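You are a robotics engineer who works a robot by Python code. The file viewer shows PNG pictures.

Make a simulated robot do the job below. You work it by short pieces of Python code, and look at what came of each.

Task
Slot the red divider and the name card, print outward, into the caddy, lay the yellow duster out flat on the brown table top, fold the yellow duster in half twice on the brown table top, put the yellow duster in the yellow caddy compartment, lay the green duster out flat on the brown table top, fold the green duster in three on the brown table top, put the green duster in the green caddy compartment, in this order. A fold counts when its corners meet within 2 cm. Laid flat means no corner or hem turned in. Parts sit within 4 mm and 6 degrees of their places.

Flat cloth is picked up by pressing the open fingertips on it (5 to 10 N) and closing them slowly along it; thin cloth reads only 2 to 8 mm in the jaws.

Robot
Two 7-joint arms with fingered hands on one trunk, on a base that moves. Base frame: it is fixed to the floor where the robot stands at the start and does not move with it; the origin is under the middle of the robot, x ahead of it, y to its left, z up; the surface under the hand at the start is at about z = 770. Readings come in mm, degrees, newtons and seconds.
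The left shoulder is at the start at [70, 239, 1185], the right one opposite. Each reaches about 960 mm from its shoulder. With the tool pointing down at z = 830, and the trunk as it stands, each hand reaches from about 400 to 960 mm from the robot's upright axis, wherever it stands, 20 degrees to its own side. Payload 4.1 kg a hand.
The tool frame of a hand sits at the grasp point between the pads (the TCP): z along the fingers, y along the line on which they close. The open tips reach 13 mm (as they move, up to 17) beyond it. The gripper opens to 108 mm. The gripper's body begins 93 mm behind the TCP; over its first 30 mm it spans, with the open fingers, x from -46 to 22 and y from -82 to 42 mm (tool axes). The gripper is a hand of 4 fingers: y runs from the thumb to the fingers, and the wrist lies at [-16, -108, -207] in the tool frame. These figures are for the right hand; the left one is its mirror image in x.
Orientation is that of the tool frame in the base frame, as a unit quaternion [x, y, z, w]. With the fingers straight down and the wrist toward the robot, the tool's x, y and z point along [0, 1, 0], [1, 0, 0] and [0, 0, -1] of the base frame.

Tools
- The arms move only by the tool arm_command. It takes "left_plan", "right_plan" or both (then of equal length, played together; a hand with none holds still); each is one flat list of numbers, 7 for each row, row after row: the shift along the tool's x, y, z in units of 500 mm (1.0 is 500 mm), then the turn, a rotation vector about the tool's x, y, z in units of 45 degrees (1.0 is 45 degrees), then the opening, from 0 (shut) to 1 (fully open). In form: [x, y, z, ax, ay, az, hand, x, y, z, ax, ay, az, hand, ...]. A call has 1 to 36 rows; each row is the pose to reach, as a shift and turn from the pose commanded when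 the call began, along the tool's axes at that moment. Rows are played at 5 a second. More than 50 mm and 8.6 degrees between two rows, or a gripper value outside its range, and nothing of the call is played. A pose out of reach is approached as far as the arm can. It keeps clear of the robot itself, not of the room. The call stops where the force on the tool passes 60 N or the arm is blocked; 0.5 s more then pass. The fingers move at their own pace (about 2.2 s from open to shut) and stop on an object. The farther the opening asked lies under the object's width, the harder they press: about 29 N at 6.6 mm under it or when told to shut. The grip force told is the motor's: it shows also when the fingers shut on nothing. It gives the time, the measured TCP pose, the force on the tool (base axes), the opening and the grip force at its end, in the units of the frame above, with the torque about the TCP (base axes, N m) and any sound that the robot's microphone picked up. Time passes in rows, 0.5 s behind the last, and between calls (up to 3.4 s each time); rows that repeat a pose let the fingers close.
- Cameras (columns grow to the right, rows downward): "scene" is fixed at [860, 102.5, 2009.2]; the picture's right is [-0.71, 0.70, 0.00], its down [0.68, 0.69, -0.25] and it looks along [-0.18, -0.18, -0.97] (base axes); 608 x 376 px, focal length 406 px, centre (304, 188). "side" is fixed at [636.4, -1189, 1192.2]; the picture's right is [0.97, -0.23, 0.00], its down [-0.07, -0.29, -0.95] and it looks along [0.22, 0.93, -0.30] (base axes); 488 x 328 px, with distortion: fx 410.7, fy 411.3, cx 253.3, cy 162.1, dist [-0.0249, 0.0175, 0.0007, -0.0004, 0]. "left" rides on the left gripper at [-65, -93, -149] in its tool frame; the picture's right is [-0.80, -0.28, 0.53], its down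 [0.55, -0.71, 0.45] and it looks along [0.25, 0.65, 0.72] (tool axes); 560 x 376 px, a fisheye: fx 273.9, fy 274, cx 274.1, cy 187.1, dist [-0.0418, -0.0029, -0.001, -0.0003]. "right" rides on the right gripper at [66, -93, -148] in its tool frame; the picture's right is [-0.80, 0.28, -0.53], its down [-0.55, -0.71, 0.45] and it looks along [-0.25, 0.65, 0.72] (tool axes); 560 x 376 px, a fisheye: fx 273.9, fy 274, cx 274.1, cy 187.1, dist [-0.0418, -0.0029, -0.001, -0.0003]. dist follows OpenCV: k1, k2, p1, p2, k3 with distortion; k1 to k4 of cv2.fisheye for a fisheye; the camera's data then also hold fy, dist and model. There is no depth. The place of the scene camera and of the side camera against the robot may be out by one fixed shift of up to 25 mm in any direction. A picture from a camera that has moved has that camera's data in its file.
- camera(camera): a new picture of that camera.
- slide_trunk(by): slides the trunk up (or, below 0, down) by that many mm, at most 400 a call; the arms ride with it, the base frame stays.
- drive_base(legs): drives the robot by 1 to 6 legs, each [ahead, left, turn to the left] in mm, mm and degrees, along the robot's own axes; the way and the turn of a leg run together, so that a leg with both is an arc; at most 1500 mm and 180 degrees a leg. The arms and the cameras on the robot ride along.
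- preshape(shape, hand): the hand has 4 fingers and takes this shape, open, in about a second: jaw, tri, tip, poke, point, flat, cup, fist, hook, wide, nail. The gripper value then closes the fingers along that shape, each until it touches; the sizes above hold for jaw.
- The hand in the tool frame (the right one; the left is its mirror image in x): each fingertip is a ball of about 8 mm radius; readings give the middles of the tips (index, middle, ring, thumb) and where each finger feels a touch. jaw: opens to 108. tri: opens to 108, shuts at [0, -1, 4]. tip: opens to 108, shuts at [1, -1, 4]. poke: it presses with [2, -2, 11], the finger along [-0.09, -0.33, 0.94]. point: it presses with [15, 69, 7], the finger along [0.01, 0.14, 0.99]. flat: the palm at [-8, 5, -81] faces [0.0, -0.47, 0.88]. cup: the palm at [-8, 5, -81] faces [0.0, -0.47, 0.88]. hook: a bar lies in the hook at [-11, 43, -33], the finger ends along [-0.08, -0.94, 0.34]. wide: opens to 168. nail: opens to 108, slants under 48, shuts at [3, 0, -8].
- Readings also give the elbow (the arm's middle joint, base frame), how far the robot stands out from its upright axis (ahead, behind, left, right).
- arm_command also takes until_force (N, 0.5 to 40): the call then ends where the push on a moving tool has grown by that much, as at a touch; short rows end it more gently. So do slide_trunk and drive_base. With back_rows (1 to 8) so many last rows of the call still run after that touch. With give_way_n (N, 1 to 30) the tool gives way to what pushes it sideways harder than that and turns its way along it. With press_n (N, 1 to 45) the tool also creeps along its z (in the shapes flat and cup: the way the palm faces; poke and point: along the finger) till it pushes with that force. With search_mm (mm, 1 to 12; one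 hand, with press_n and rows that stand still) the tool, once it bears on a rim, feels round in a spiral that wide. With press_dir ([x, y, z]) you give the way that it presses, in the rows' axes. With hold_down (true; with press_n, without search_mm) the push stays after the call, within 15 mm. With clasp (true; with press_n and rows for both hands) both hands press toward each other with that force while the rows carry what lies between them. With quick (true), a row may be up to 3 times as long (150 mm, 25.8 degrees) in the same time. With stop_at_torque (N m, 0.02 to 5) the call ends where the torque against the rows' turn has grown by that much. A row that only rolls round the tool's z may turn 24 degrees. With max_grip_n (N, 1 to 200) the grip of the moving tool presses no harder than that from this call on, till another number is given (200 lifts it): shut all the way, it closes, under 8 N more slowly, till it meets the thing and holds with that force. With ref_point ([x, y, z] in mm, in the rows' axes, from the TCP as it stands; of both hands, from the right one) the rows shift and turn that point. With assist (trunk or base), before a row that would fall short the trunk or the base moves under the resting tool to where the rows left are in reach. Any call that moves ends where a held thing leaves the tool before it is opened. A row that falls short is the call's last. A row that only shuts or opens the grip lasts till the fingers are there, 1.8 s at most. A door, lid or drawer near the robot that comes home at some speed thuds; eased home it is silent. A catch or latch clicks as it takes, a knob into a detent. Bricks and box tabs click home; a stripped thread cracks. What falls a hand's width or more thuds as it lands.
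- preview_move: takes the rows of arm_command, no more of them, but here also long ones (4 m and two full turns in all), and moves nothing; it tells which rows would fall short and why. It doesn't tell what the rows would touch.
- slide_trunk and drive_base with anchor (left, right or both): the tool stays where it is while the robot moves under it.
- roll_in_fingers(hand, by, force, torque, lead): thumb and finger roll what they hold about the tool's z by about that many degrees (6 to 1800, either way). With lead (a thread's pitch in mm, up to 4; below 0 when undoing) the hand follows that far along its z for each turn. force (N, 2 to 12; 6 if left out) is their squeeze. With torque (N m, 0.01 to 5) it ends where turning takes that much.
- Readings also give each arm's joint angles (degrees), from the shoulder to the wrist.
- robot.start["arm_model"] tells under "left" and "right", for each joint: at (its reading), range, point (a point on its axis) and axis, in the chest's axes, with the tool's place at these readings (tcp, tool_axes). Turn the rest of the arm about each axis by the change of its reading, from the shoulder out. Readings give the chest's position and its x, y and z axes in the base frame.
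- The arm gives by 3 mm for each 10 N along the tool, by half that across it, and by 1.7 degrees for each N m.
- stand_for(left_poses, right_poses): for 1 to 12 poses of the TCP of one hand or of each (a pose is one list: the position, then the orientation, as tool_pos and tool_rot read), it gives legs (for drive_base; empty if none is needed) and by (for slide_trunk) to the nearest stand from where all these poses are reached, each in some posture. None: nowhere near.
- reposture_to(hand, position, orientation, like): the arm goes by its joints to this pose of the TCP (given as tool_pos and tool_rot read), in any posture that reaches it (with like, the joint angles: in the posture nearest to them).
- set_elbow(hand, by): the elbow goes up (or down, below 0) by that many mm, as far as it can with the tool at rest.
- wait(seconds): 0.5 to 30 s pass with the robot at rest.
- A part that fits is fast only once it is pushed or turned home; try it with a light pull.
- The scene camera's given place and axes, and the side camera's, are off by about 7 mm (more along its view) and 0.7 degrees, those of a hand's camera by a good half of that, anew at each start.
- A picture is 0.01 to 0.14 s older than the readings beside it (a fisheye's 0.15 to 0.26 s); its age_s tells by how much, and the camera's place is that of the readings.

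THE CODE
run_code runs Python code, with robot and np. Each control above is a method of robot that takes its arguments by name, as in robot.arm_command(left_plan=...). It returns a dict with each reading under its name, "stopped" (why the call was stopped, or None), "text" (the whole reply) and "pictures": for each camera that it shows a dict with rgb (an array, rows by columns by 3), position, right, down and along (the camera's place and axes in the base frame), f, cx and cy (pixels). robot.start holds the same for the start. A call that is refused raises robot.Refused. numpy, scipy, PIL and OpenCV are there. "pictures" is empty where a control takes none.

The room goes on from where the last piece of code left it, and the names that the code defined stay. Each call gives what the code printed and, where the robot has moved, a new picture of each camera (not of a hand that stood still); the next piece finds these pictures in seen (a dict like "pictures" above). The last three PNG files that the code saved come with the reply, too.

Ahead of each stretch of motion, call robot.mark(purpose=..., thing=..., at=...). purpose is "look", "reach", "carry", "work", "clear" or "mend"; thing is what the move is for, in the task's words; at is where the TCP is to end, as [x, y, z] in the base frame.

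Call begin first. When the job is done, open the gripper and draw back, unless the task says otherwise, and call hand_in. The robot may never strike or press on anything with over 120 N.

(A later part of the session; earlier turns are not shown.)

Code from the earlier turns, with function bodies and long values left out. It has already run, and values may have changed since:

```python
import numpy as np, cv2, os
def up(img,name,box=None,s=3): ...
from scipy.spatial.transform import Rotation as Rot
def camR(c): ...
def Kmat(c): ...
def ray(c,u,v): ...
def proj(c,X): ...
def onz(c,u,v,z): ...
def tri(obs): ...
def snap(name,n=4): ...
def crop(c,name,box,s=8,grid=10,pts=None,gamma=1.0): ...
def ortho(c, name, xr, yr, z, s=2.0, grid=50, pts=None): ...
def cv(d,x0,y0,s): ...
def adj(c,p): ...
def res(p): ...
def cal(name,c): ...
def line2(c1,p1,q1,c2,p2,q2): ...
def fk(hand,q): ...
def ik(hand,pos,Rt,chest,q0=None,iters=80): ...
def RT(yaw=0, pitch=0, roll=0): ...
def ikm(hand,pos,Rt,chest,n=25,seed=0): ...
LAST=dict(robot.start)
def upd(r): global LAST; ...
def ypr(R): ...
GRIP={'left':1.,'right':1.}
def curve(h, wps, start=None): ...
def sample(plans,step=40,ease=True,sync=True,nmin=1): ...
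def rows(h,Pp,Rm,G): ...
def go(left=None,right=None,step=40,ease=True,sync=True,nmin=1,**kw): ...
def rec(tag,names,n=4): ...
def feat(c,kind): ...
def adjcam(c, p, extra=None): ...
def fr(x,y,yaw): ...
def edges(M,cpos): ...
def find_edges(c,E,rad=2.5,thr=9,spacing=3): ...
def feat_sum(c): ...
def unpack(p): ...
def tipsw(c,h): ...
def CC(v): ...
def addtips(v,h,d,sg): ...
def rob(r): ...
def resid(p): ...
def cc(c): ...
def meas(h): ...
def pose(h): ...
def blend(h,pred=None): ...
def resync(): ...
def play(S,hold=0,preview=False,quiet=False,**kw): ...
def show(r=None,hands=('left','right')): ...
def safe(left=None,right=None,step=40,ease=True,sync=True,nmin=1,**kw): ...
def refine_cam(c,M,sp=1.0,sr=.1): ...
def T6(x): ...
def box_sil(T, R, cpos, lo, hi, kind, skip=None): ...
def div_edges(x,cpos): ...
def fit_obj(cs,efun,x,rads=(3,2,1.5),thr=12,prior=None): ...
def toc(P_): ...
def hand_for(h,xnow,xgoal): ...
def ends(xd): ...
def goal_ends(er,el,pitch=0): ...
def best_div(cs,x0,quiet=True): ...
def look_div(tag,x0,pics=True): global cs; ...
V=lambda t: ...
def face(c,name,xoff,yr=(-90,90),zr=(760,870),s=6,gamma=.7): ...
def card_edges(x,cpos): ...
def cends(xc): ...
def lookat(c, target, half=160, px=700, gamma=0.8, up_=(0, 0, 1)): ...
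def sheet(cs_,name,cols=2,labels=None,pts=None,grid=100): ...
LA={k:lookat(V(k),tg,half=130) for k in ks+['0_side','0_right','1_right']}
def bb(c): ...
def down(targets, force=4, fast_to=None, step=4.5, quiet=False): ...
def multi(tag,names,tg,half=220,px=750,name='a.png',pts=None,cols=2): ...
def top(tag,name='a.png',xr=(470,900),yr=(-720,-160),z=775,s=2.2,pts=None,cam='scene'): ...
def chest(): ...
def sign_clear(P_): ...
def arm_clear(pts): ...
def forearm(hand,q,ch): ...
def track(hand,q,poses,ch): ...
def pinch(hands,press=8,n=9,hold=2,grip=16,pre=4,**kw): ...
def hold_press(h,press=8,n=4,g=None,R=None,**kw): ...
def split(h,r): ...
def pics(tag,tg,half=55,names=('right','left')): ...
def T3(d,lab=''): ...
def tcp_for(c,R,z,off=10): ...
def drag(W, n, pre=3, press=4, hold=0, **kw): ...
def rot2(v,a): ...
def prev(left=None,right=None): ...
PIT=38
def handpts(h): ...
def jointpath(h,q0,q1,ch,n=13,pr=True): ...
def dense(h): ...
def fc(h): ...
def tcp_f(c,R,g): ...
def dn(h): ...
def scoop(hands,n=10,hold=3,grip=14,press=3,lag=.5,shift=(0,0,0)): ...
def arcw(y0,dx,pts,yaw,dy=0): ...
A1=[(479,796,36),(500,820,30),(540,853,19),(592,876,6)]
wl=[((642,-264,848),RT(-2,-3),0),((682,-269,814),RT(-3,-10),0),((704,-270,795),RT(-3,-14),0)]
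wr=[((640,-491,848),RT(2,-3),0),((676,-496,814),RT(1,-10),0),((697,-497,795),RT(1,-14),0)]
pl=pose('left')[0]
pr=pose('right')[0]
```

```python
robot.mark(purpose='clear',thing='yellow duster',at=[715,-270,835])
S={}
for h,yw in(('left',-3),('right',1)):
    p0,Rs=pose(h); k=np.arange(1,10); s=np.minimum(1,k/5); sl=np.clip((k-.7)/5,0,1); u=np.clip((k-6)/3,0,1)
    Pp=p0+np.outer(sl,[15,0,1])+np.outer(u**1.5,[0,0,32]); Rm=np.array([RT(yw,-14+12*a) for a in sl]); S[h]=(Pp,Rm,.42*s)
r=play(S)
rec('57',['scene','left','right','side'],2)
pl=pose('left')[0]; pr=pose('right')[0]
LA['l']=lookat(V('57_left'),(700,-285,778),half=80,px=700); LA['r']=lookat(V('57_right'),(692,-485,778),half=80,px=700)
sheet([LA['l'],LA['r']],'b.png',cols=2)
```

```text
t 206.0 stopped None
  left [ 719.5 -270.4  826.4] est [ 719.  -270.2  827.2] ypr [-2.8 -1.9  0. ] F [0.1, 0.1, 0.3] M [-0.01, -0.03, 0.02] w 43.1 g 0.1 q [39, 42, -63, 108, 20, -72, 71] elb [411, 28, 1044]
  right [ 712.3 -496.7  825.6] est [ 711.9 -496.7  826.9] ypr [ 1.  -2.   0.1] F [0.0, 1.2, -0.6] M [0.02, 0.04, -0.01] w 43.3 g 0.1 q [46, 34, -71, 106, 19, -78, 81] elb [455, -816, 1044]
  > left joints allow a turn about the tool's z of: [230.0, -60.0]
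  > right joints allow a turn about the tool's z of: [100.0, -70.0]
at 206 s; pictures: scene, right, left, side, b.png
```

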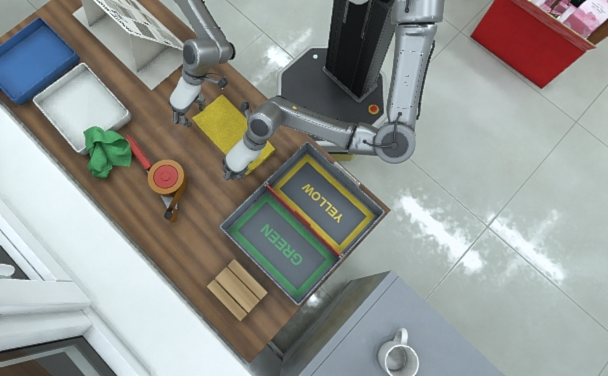

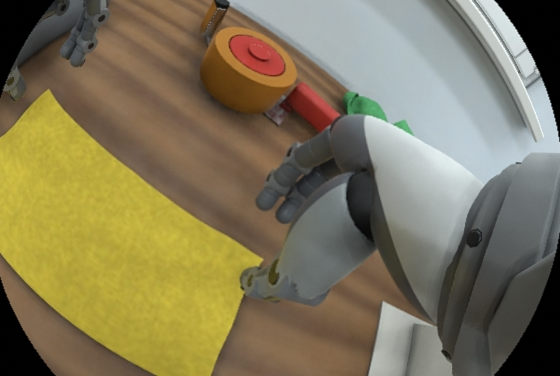

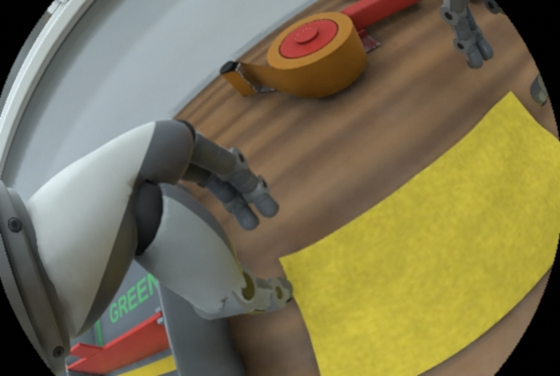

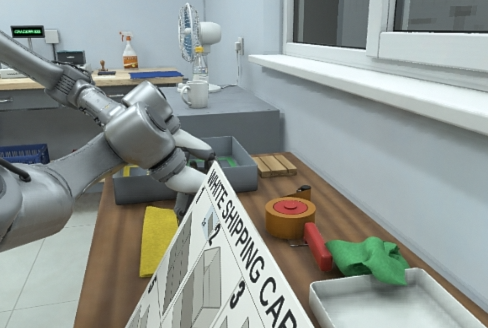

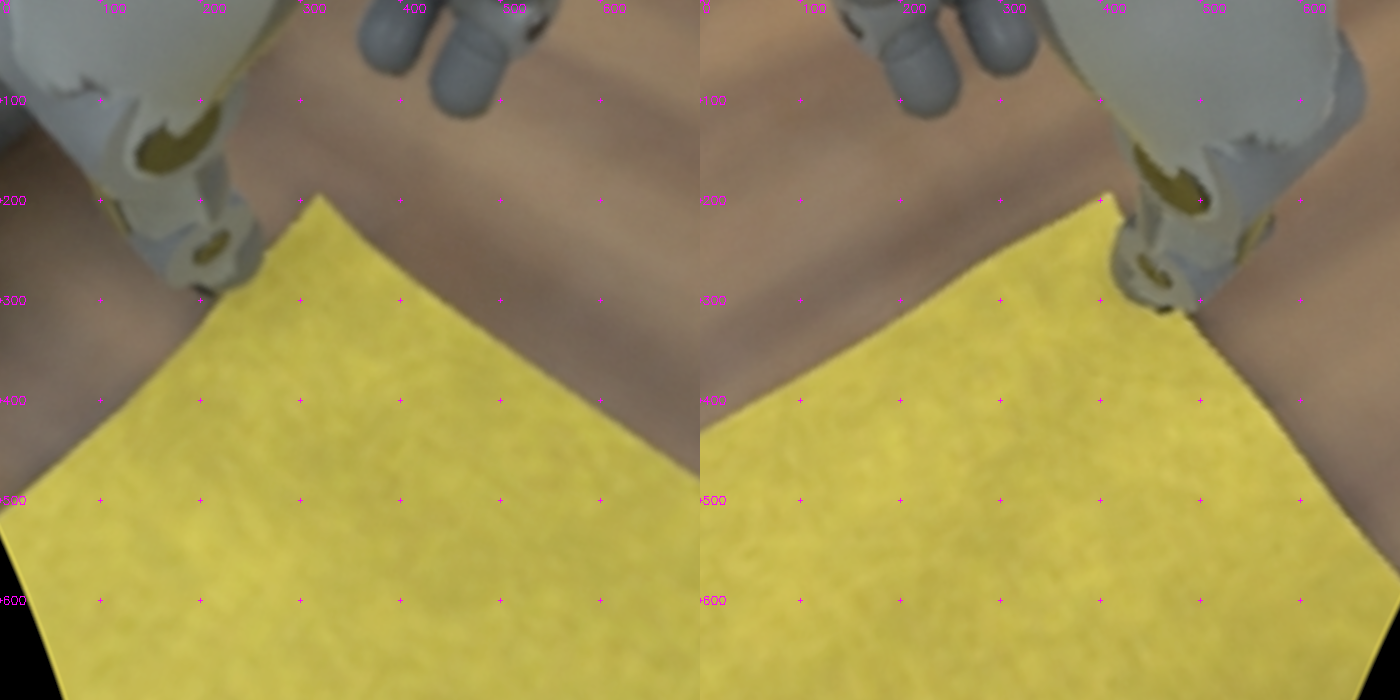

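```python
for z in(776,780): print(z,onz(LA['l'],319,194,z).round(1),onz(LA['r'],412,193,z).round(1))
top('57','a.png',xr=(540,780),yr=(-560,-210),s=2.4,cam='left',z=776)
top('57','b.png',xr=(540,780),yr=(-560,-210),s=2.4,cam='right',z=776)
def swing(c0,yaw0,yaw1,rad,xend,g,n,pit0=-4,pit1=PIT,ph=(58,92),z=782.5):
    # finger centre on an arc about a pivot ahead of the fingers
    a0=np.radians(yaw0); piv=np.array(c0)+rad*np.array([np.cos(a0),np.sin(a0)])
    s=np.arange(1,n+1)/n; s=.6*s+.4*s*s*(3-2*s); yw=yaw0+(yaw1-yaw0)*s; a=np.radians(yw)
    c=piv-rad*np.c_[np.cos(a),np.sin(a)]; c[:,0]+=(xend-c[-1,0])*s**2
    ph_=np.abs(yw-yaw0); u=np.clip((ph_-ph[0])/(abs(yaw1-yaw0)-ph[0]),0,1); pt=pit0+(pit1-pit0)*u
    Rm=np.array([RT(a_,b_) for a_,b_ in zip(yw,pt)])
    Pp=np.array([tcp_f([*c_,z],R_,g) for c_,R_ in zip(c,Rm)])
    return Pp,Rm,c,yw,pt
Pp,Rm,c,yw,pt=swing((657,-286),-92,1.4,157,493,.5,24)
wl=[((680,-262,840),RT(-45,-3),.5),(tcp_f((657,-286,783),RT(-92,-4),.5),RT(-92,-4),.5)]+[(Pp[i],Rm[i],.5) for i in(5,11,15,19,23)]+[((484,-440,778),RT(1,38),0),((595,-440,876),RT(1,6),0),((705,-440,797),RT(1,-14),0)]
wr=[((620,-560,860),RT(12,4),.42)]+[((545,-600,860),RT(25,10),.42)]*(len(wl)-1)
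prev(wl,wr)
track('left',np.array(LAST['left_joint angles']),[(np.round(a[0]),a[1]) for a in wl],chest())
track('right',np.array(LAST['right_joint angles']),[(a[0],a[1]) for a in wr[:2]],chest())
for i in range(0,24,2): 
    th=Rm[i]@np.array([0,-35,3.5])+Pp[i]; print(c[i].round(),yw[i].round(),pt[i].round(),'thumb',th.round())
```

```text
776 [ 730.9 -253.2  776. ] [ 719.1 -521.6  776. ]
780 [ 728.8 -254.9  780. ] [ 717.2 -520.   780. ]
every row is in reach
left fingertips at the last pose, as now bent (base frame): [[733.0, -449.0, 783.0], [733.0, -430.0, 784.0], [712.0, -413.0, 854.0], [674.0, -438.0, 800.0]]
right fingertips at the last pose, as now bent (base frame): [[568.0, -579.0, 860.0], [577.0, -597.0, 860.0], [541.0, -632.0, 917.0], [519.0, -616.0, 850.0]]
   [ 680 -262  840] [46, 56, -71, 113, 45, -46, 31] err 0 elb [ 416.   82. 1123.] sign 447
   [ 658. -251.  789.] [59, 54, -84, 100, 96, -40, -45] err 0 elb [ 464.   55. 1169.] sign 493
   [ 593. -260.  789.] [48, 60, -84, 118, 55, -35, 3] err 0 elb [ 410.   97. 1143.] sign 500
   [ 516. -307.  789.] [27, 52, -73, 130, 17, -59, 43] err 0 elb [ 332.   83. 1035.] sign 467
   [ 479. -356.  784.] [12, 39, -72, 129, -12, -71, 58] err 0 elb [256.  27. 949.] sign 444
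   [ 463. -407.  772.] [-2, 25, -74, 114, -53, -67, 77] err 0 elb [163. -49. 897.] sign 413
   [ 463. -447.  764.] [-4, 14, -75, 96, -77, -74, 95] err 0 elb [ 146. -121.  878.] sign 370
   [ 484 -440  778] [-2, 15, -73, 99, -74, -73, 92] err 0 elb [ 157. -116.  878.] sign 365
   [ 595 -440  876] [14, -1, -50, 114, -25, -96, 48] err 0 elb [ 275. -218.  889.] sign 317
   [ 705 -440  797] [30, -4, -34, 83, -1, -91, 43] err 0 elb [ 375. -249.  936.] sign 228
   (620, -560, 860) [37, 51, -73, 128, 8, -74, 78] err 0 elb [ 387. -919. 1065.] sign 160
   (545, -600, 860) [25, 64, -75, 136, -7, -56, 74] err 0 elb [ 303. -986. 1094.] sign 169
[ 650. -286.] -89.0 -4.0 thumb [ 649. -216.  788.]
[ 633. -287.] -83.0 -4.0 thumb [ 625. -218.  788.]
[ 614. -290.] -76.0 -4.0 thumb [ 597. -223.  788.]
[ 593. -297.] -68.0 -4.0 thumb [ 566. -233.  788.]
[ 571. -308.] -59.0 -4.0 thumb [ 535. -248.  788.]
[ 550. -323.] -50.0 -4.0 thumb [ 505. -269.  788.]
[ 532. -341.] -41.0 -4.0 thumb [ 479. -295.  788.]
[ 517. -361.] -31.0 -1.0 thumb [ 457. -325.  784.]
[ 506. -383.] -23.0 9.0 thumb [ 442. -356.  771.]
[ 498. -404.] -14.0 19.0 thumb [ 434. -387.  760.]
[ 494. -423.] -7.0 28.0 thumb [ 433. -415.  750.]
[ 493. -440.] -1.0 35.0 thumb [ 435. -439.  743.]
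at 206 s; pictures: scene, side, a.png, b.png
```

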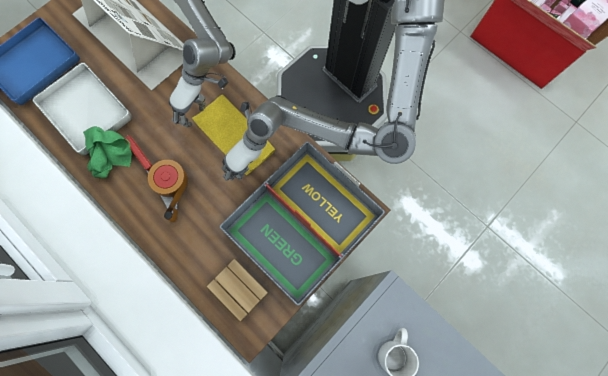

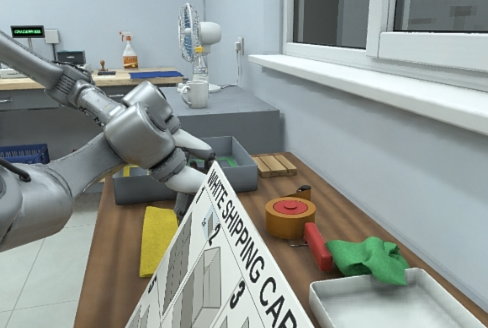

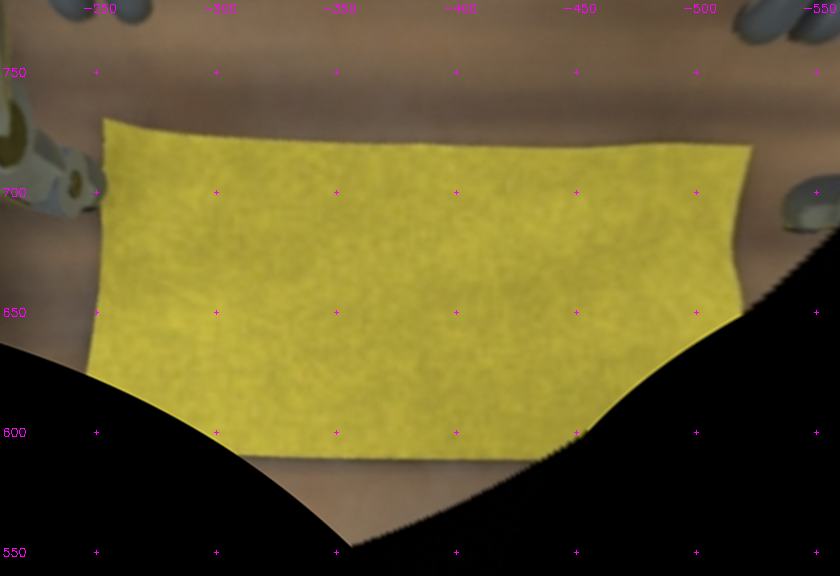

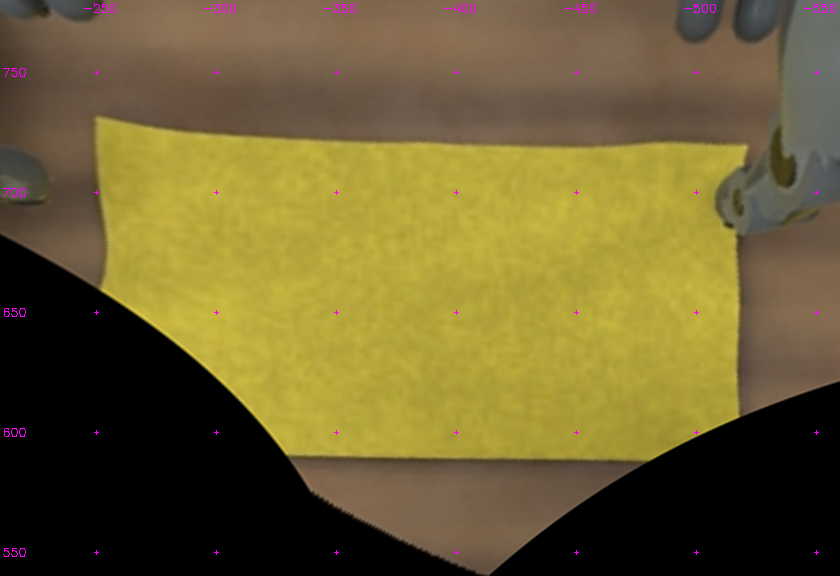

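```python
R0_=RT(-92,-4); c0=np.array([659,-285.])
robot.mark(purpose='reach',thing='yellow duster',at=tcp_f((*c0,783),R0_,.5).tolist())
safe(left=[((690,-262,836),RT(-45,-3),.5),(tcp_f((*c0,799),R0_,.5),R0_,.5)],right=[((630,-555,858),RT(12,4),.42),((545,-600,860),RT(25,10),.42)])
rec('58',['scene','left','right','side'],2)
top('58','a.png',xr=(480,800),yr=(-580,-180),s=2.2)
top('58','b.png',xr=(540,780),yr=(-560,-210),s=2.4,cam='left',z=776)
multi('58',['left','right'],(655,-360,776),half=150,px=700,name='c.png')
print(fc('left'))
```

```text
preview: 14 rows; every row is in reach
t 209.3 stopped None
  left [ 658.8 -251.4  804.1] est [ 659.8 -250.7  805. ] ypr [-92.1  -3.8   0. ] F [-0.4, 0.3, -0.5] M [0.02, 0.0, 0.0] w 53.0 g 0.0 q [58, 55, -81, 102, 96, -42, -44] elb [458, 61, 1168]
  right [ 543.2 -600.2  858.9] est [ 544.5 -600.1  859.7] ypr [24.8  9.9  0.1] F [0.0, 0.4, 0.0] M [0.02, 0.0, 0.0] w 43.8 g 0.1 q [25, 64, -74, 136, -7, -57, 74] elb [300, -987, 1092]
  > left joints allow a turn about the tool's z of: [160.0, -170.0]
  > right joints allow a turn about the tool's z of: [100.0, -90.0]
[ 658.40411404 -284.24703164  798.56188948]
at 209 s; pictures: scene, right, left, side, a.png, b.png, c.png
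```

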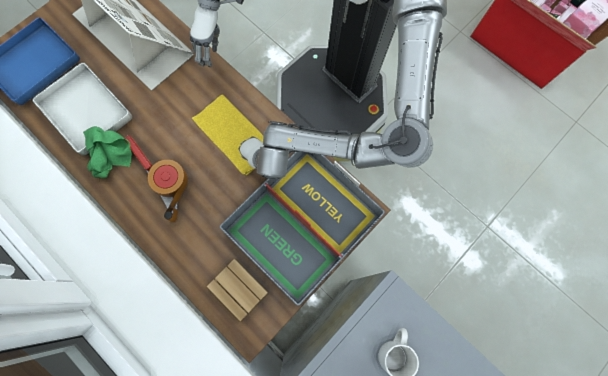

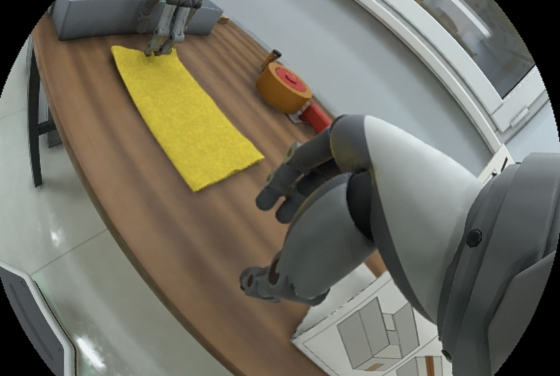

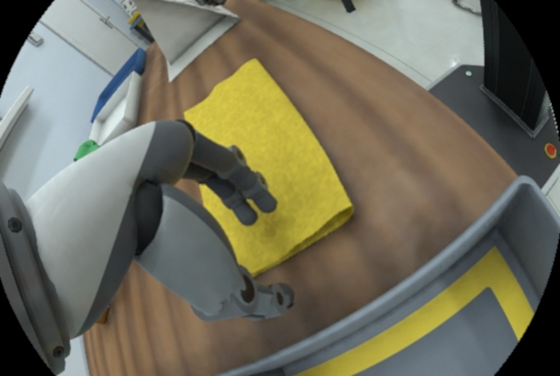

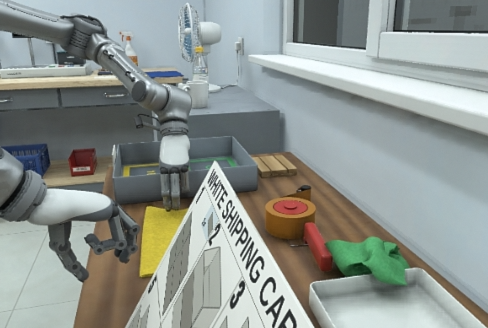

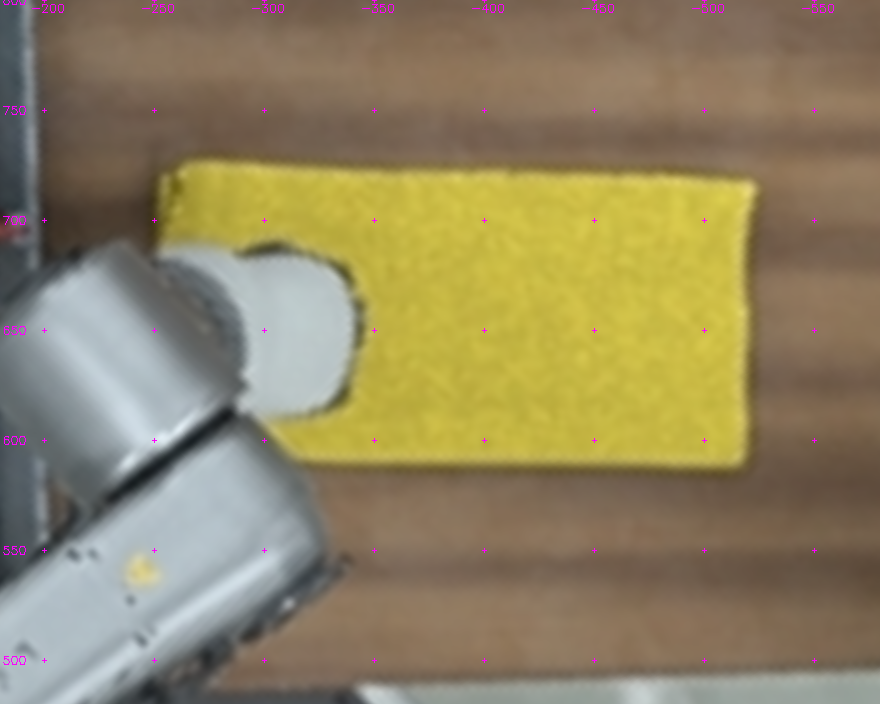

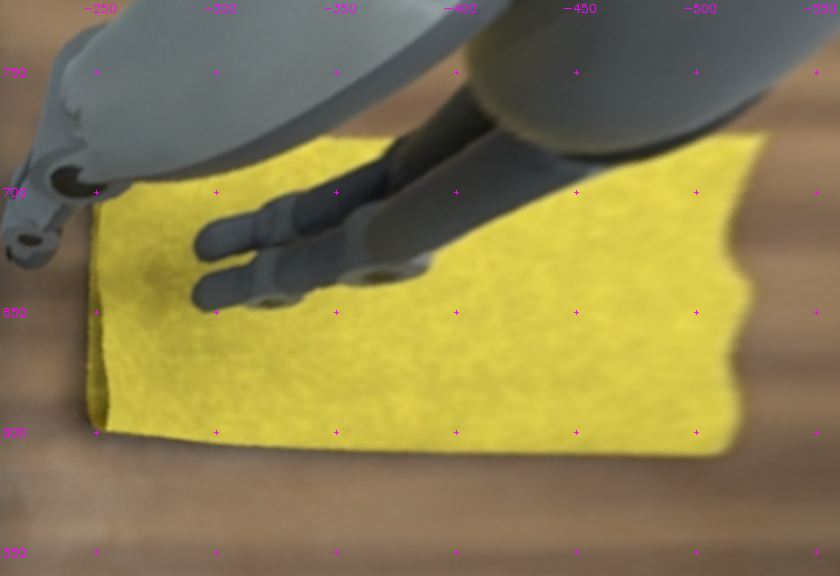

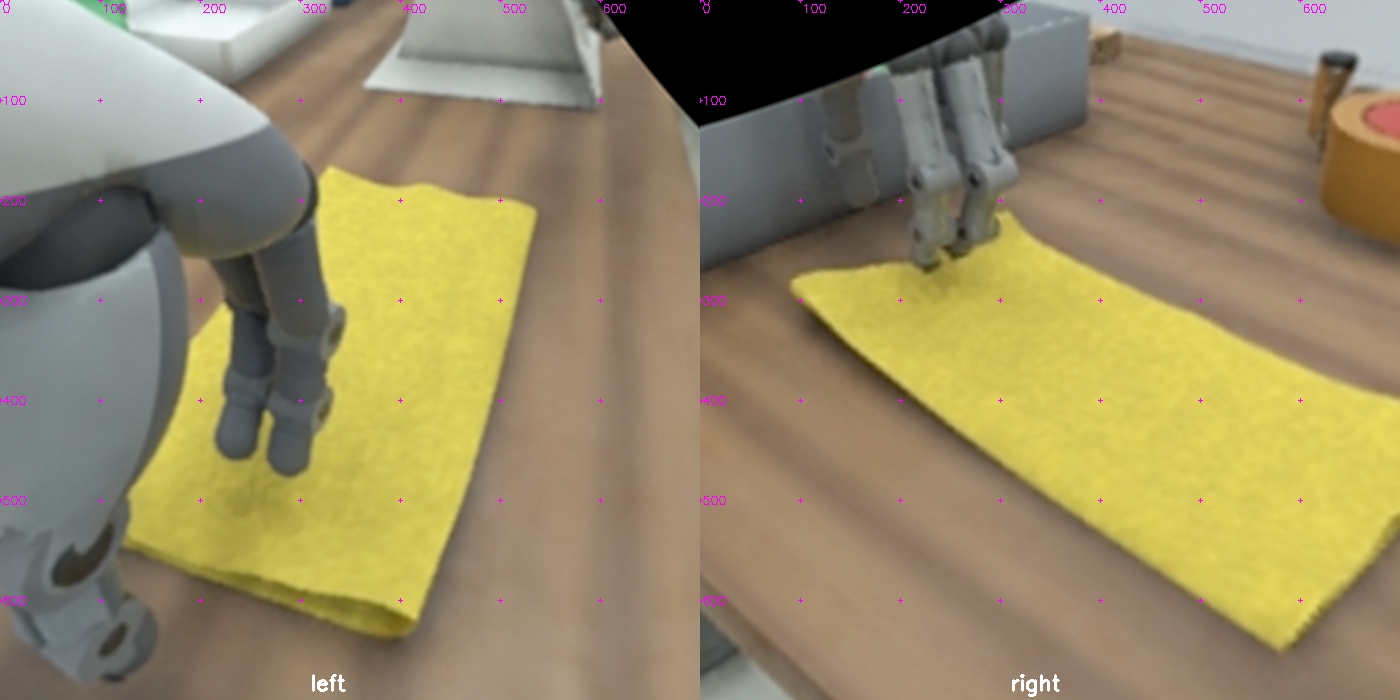

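```python
LA['a']=lookat(V('58_right'),(722,-258,780),half=35,px=500); LA['b']=lookat(V('58_scene'),(722,-258,780),half=35,px=500,up_=(1,0,1))
LA['c']=lookat(V('57_left'),(722,-258,780),half=35,px=500); LA['d']=lookat(V('57_right'),(722,-258,780),half=35,px=500)
LA['e']=lookat(V('58_right'),(716,-518,778),half=35,px=500); LA['f']=lookat(V('58_left'),(716,-518,778),half=35,px=500)
sheet([LA[k] for k in 'abcdef'],'a.png',cols=3,labels=list('abcdef'))
```

```text
at 209 s; pictures: a.png
```

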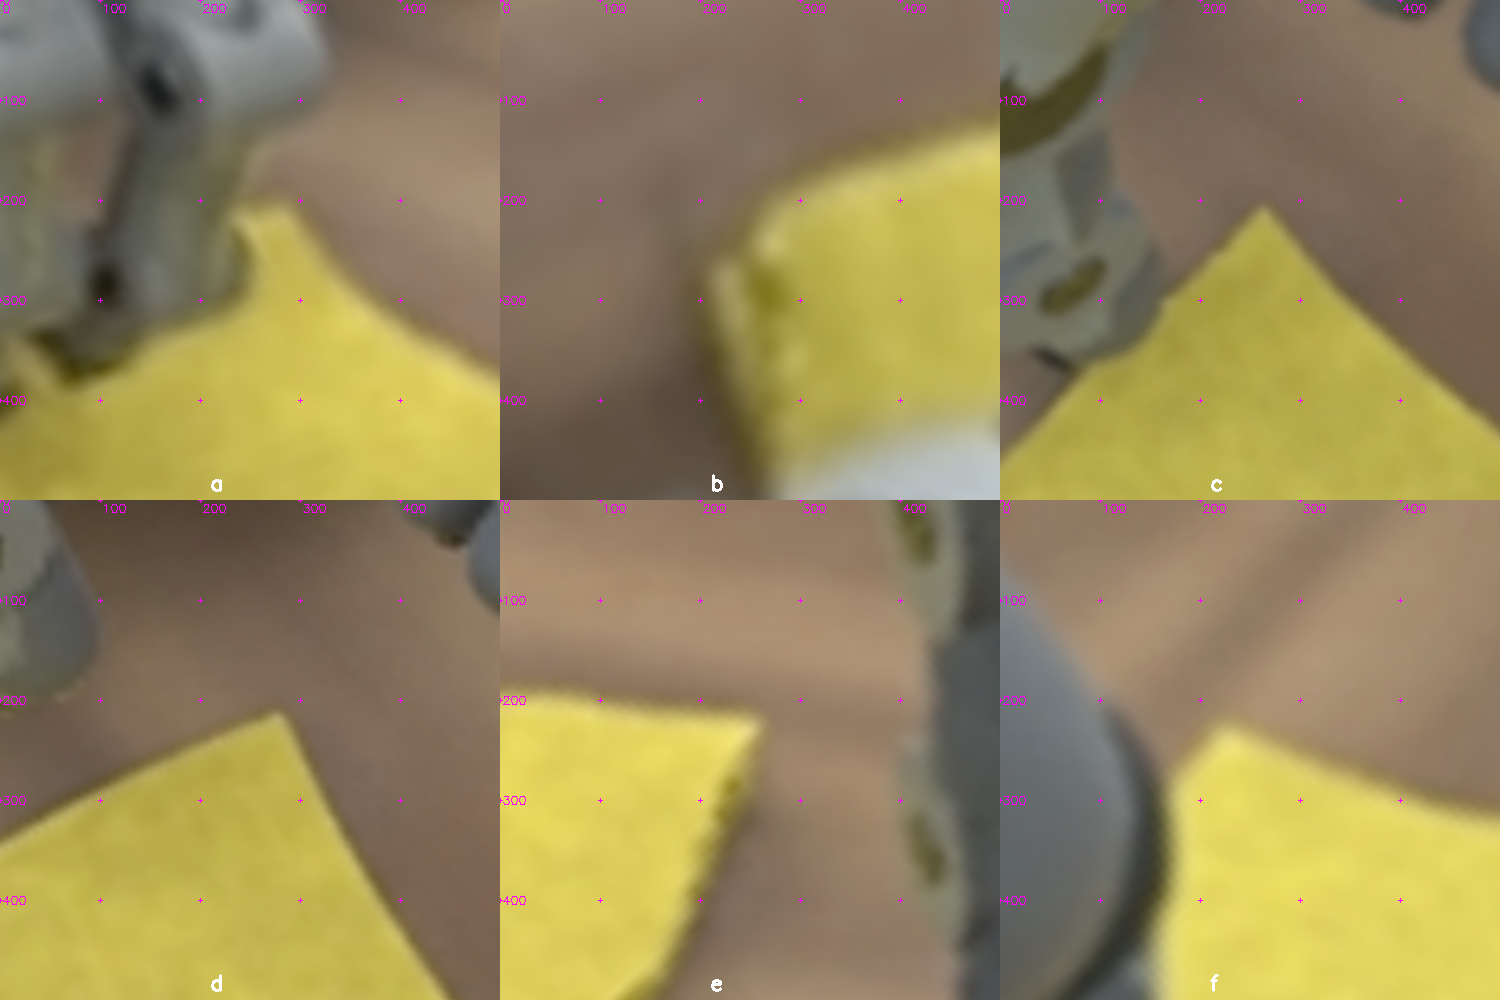

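```python
a=T3({'a':(286,203),'c':(264,205),'d':(283,211)},'upper FL')
b=T3({'a':(286,203),'b':(262,205),'c':(264,205),'d':(283,211)},'upper FL +scene')
print('lower FL',onz(LA['b'],212,258,773).round(1))
T3({'e':(263,220),'f':(222,224)},'upper FR')
```

```text
upper FL [ 727.4 -257.7  785.2] [[-9, 2], [10, -1], [0, -2]]
upper FL +scene [ 727.1 -258.8  786.1] [[-6, -1], [-5, 9], [14, 1], [2, -1]]
lower FL [ 722.  -254.5  773. ]
upper FR [ 720.3 -518.9  780.7] [[1, -2], [1, 2]]
at 209 s; pictures: none, as the robot has not moved
```

```python
robot.mark(purpose='work',thing='yellow duster',at=[463,-447,762])
r=down({'left':(tcp_f((*c0,777),R0_,.5),R0_,.5)},force=2)
f=fc('left'); print(f)
if r['stopped'] and f[2]<787:
    Pp,Rm,c,yw,pt=swing(f[:2],-92,1.4,158,494,.5,26,z=f[2]-.5)
    p0,Rs=pose('left'); Pp=Pp+(p0-tcp_f(f,Rs,.5))
    S={'left':(np.vstack([[p0]*2,Pp]),np.concatenate([[Rs]*2,Rm]),np.full(len(Pp)+2,.5))}
    if play(S,preview=True): r=play(S,press_n=4,press_dir=dn('left')); print(fc('left'))
rec('59',['scene','left','right','side'],2)
top('59','a.png',xr=(420,800),yr=(-600,-220),s=2.2)
multi('59',['left','right'],(500,-440,776),half=110,px=700,name='c.png')
```

```text
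t 211.0 stopped stopped in row 5 (left hand): the force on the tool changed by as much as was asked; the commanded pose now lies on the row's line, as far along as the tool got
  left [ 660.3 -251.9  787.2] est [ 660.3 -251.9  787.2] ypr [-91.9  -3.7   0.1] F [-0.7, -1.0, 0.3] M [-0.06, 0.03, -0.01] w 53.0 g 0.1 q [57, 54, -81, 100, 95, -42, -46] elb [459, 57, 1160]
  > left joints allow a turn about the tool's z of: [160.0, -150.0]
  > stopped in row 5 (left hand): the force on the tool changed by as much as was asked; the commanded pose now lies on the row's line, as far along as the tool got
[ 658.9611699  -285.48860044  780.88506102]
preview: 28 rows; every row is in reach
t 217.0 stopped None
  left [ 466.4 -448.1  760.4] est [ 466.4 -448.1  760.4] ypr [ 1.2 38.2  0.6] F [-0.2, 1.2, 3.5] M [-0.02, -0.12, 0.01] w 54.0 g 0.0 q [-6, 13, -72, 95, -79, -71, 94] elb [129, -128, 877]
  > left joints allow a turn about the tool's z of: [240.0, -50.0]
[ 496.47273632 -447.35330258  779.33133574]
at 217 s; pictures: scene, left, side, a.png, c.png
```

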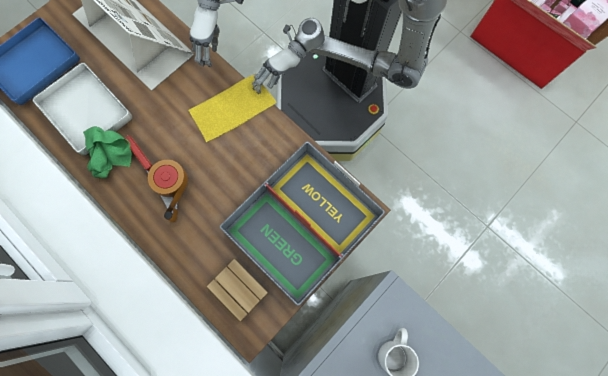

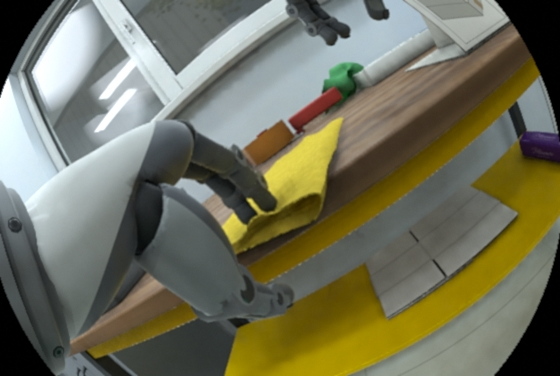

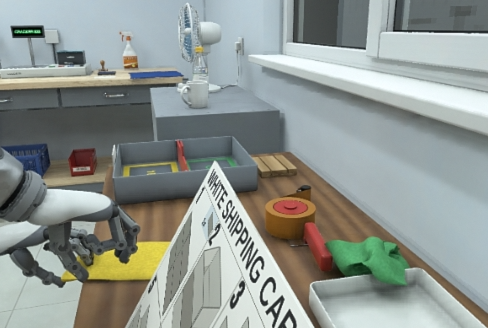

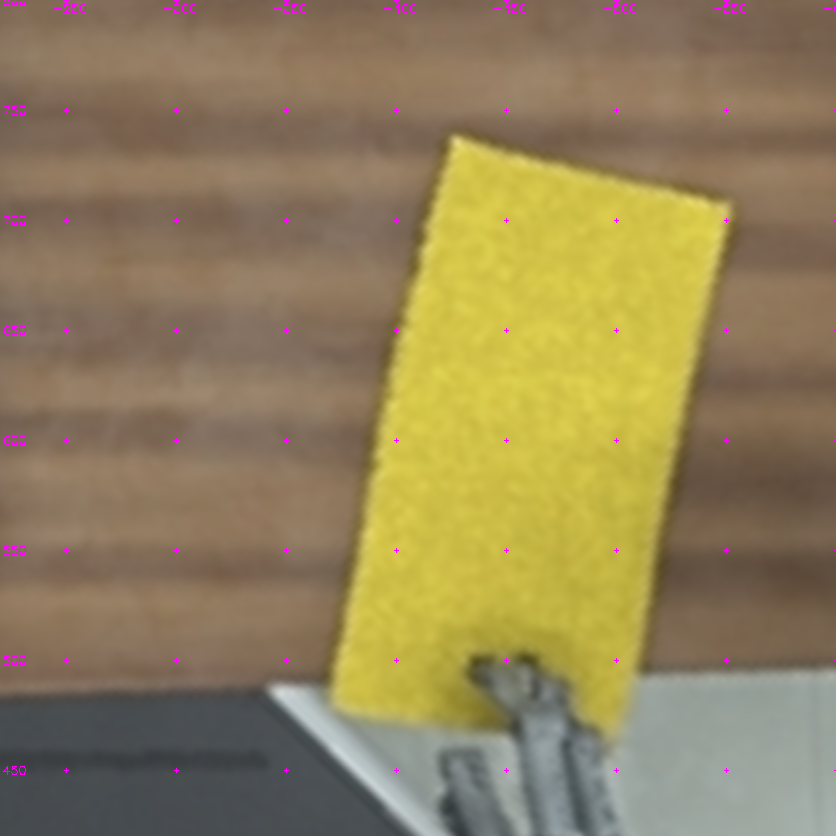

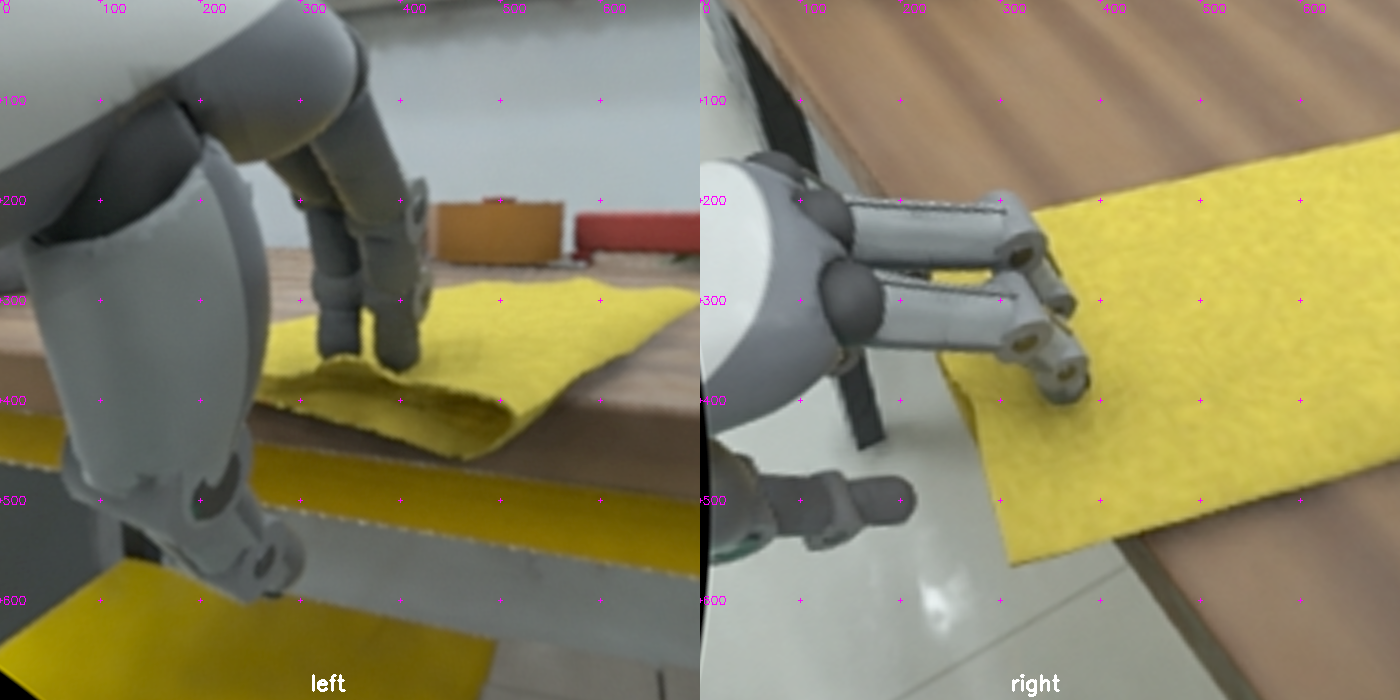

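```python
def scoop(hands,n=9,hold=2,grip=14,press=3,lag=.5,shift=(0,0,0),dyaw=0,npre=0):
    S={}
    for h in hands:
        p0,Rs=pose(h); g0=GRIP[h]; k=np.arange(1,n+hold+npre+1); f0=p0+Rs@np.array([0,g0*54+8,4.])
        G=np.clip(g0*(1-(k-npre)/n),0,g0); Gl=np.clip(g0*(1-(k-npre-lag)/n),0,g0); u=np.clip(k/(npre+3),0,1)
        sh=np.array(shift[h] if isinstance(shift,dict) else shift,float)
        Rm=np.array([Rot.from_euler('z',dyaw*a,degrees=True).as_matrix()@Rs for a in u])
        Pp=np.array([tcp_f(f0+sh*a,R_,g_) for a,R_,g_ in zip(u,Rm,Gl)])
        S[h]=(Pp,Rm,G)
    r=play(S,press_n=press,press_dir=dn(hands[0]),max_grip_n=grip)
    for h in hands: print(h,'tips',LAST[h+'_fingertips'],'fc',fc(h).round(1))
    return r
robot.mark(purpose='reach',thing='yellow duster',at=[482,-447,778])
r=scoop(['left'],shift=(-5.5,0,0),dyaw=-4,npre=1,lag=.7,press=4,grip=15,hold=3)
rec('60',['scene','left','right','side'],2)
top('60','a.png',xr=(420,800),yr=(-600,-220),s=2.2)
multi('60',['left','right'],(485,-447,778),half=80,px=700,name='c.png')
```

```text
t 220.1 stopped None
  left [ 480.5 -447.1  775.6] est [ 480.5 -447.1  775.6] ypr [-3.  37.9  0.6] F [-0.84, 0.31, 3.37] M [-0.04, -0.04, 0.0] w 0.1 g 14.3 q [-4, 15, -71, 99, -76, -67, 91] elb [141, -114, 878]
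  > left joints allow a turn about the tool's z of: [210.0, -50.0]
left tips [[-10.5, 15.2, 4.9], [9.1, 13.1, 5.4], [27.1, -7.6, -58.7], [-1.7, -5.7, 5.0]] fc [ 494.8 -448.5  780.2]
at 221 s; pictures: scene, left, side, a.png, c.png
```

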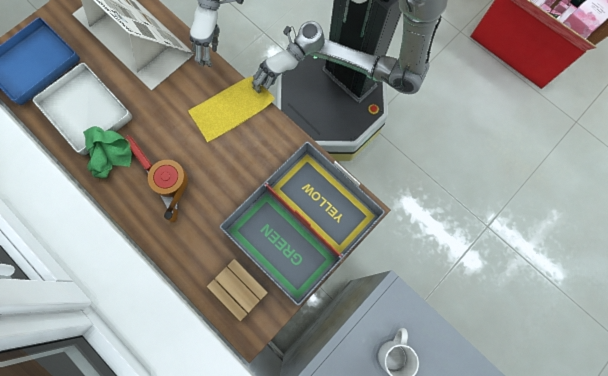

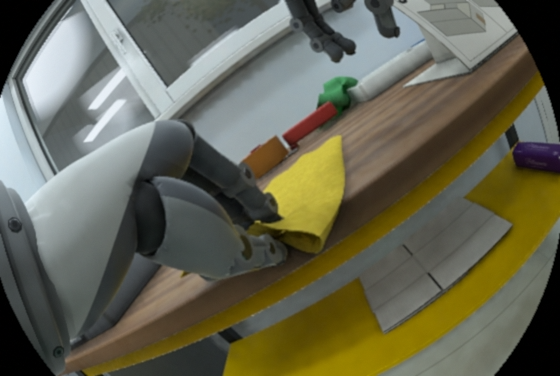

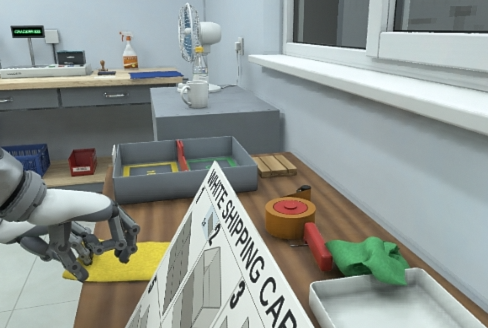

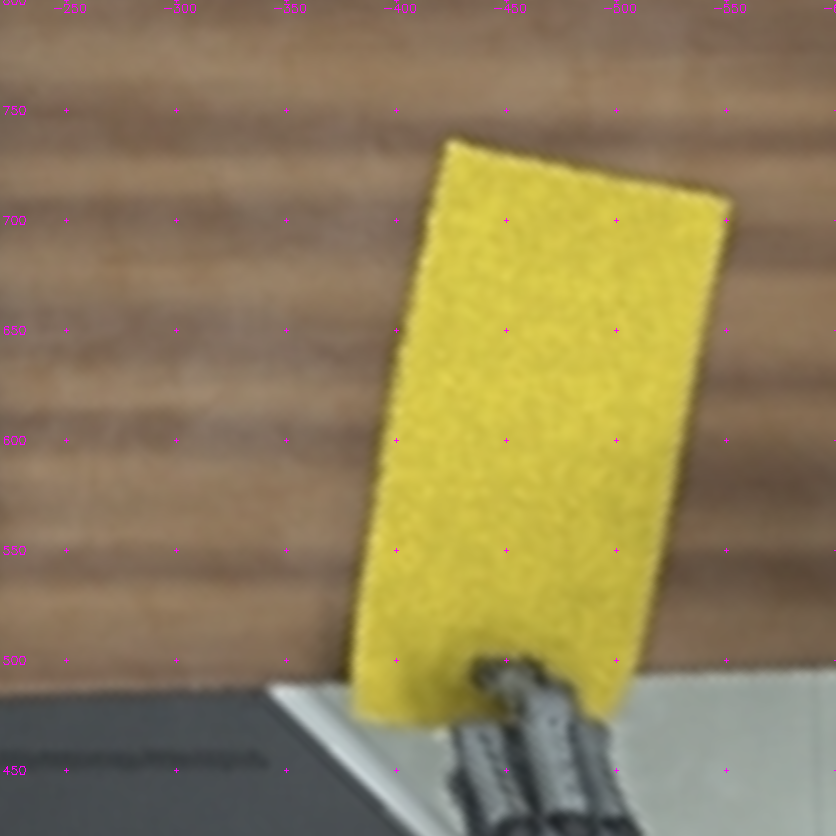

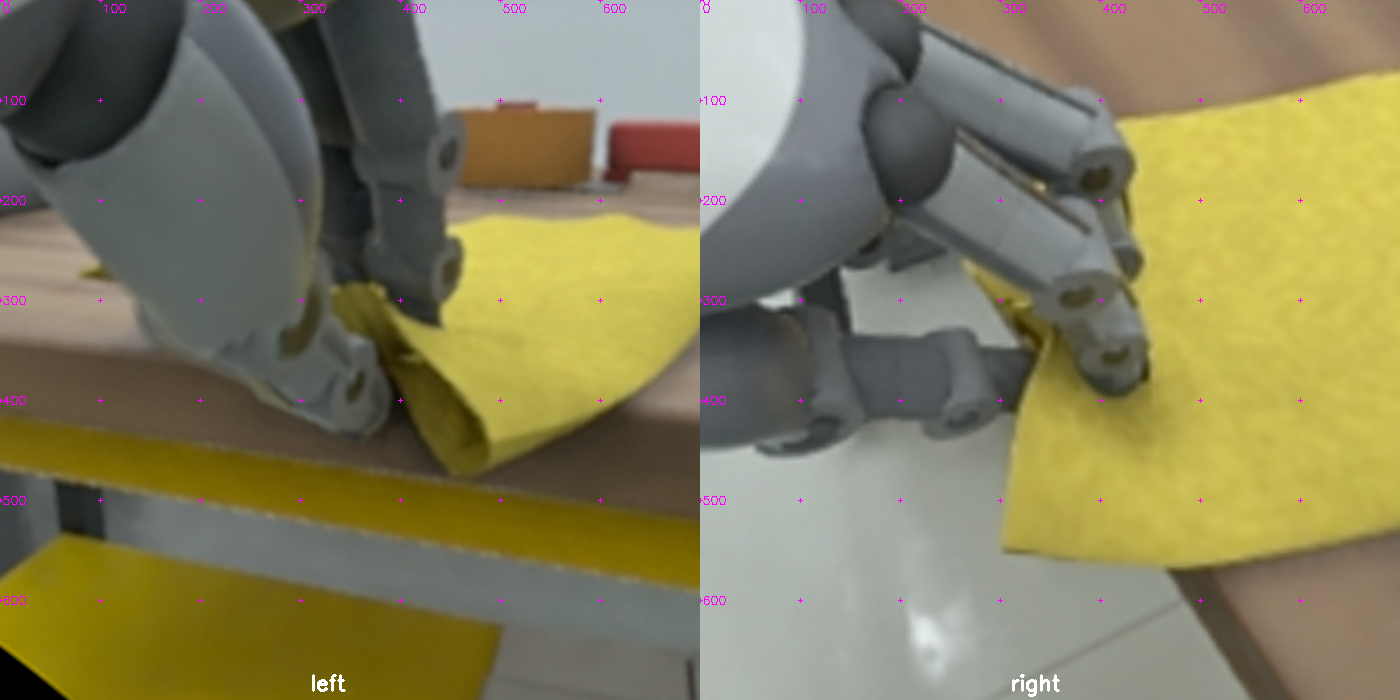

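```python
ax=np.array([.983,-.182]); cr=np.array([594,-467.5])
A2=[((480.5,-447.5,796),RT(-4,36),0)]+[((*(cr+s*ax),z),RT(yw,pt),0) for s,z,pt,yw in((-93,820,30,-7),(-54,852,19,-10),(-2,874,6,-11))]
robot.mark(purpose='work',thing='yellow duster',at=[592,-467,874])
safe(left=A2,step=20)
rec('61',['scene','left','right','side'],2)
top('61','a.png',xr=(440,800),yr=(-620,-260),s=2.2)
multi('61',['left','right'],(600,-467,830),half=120,px=700,name='c.png')
```

```text
preview: 11 rows; every row is in reach
t 223.5 stopped None
  left [ 592.6 -467.8  872. ] est [ 592.2 -467.3  873.4] ypr [-10.9   6.3  -0.1] F [-0.6, -0.3, 0.6] M [-0.01, 0.0, -0.01] w 0.1 g 15.5 q [23, 10, -59, 116, -12, -94, 55] elb [328, -159, 910]
  > left joints allow a turn about the tool's z of: [280.0, -40.0]
at 224 s; pictures: scene, left, side, a.png, c.png
```

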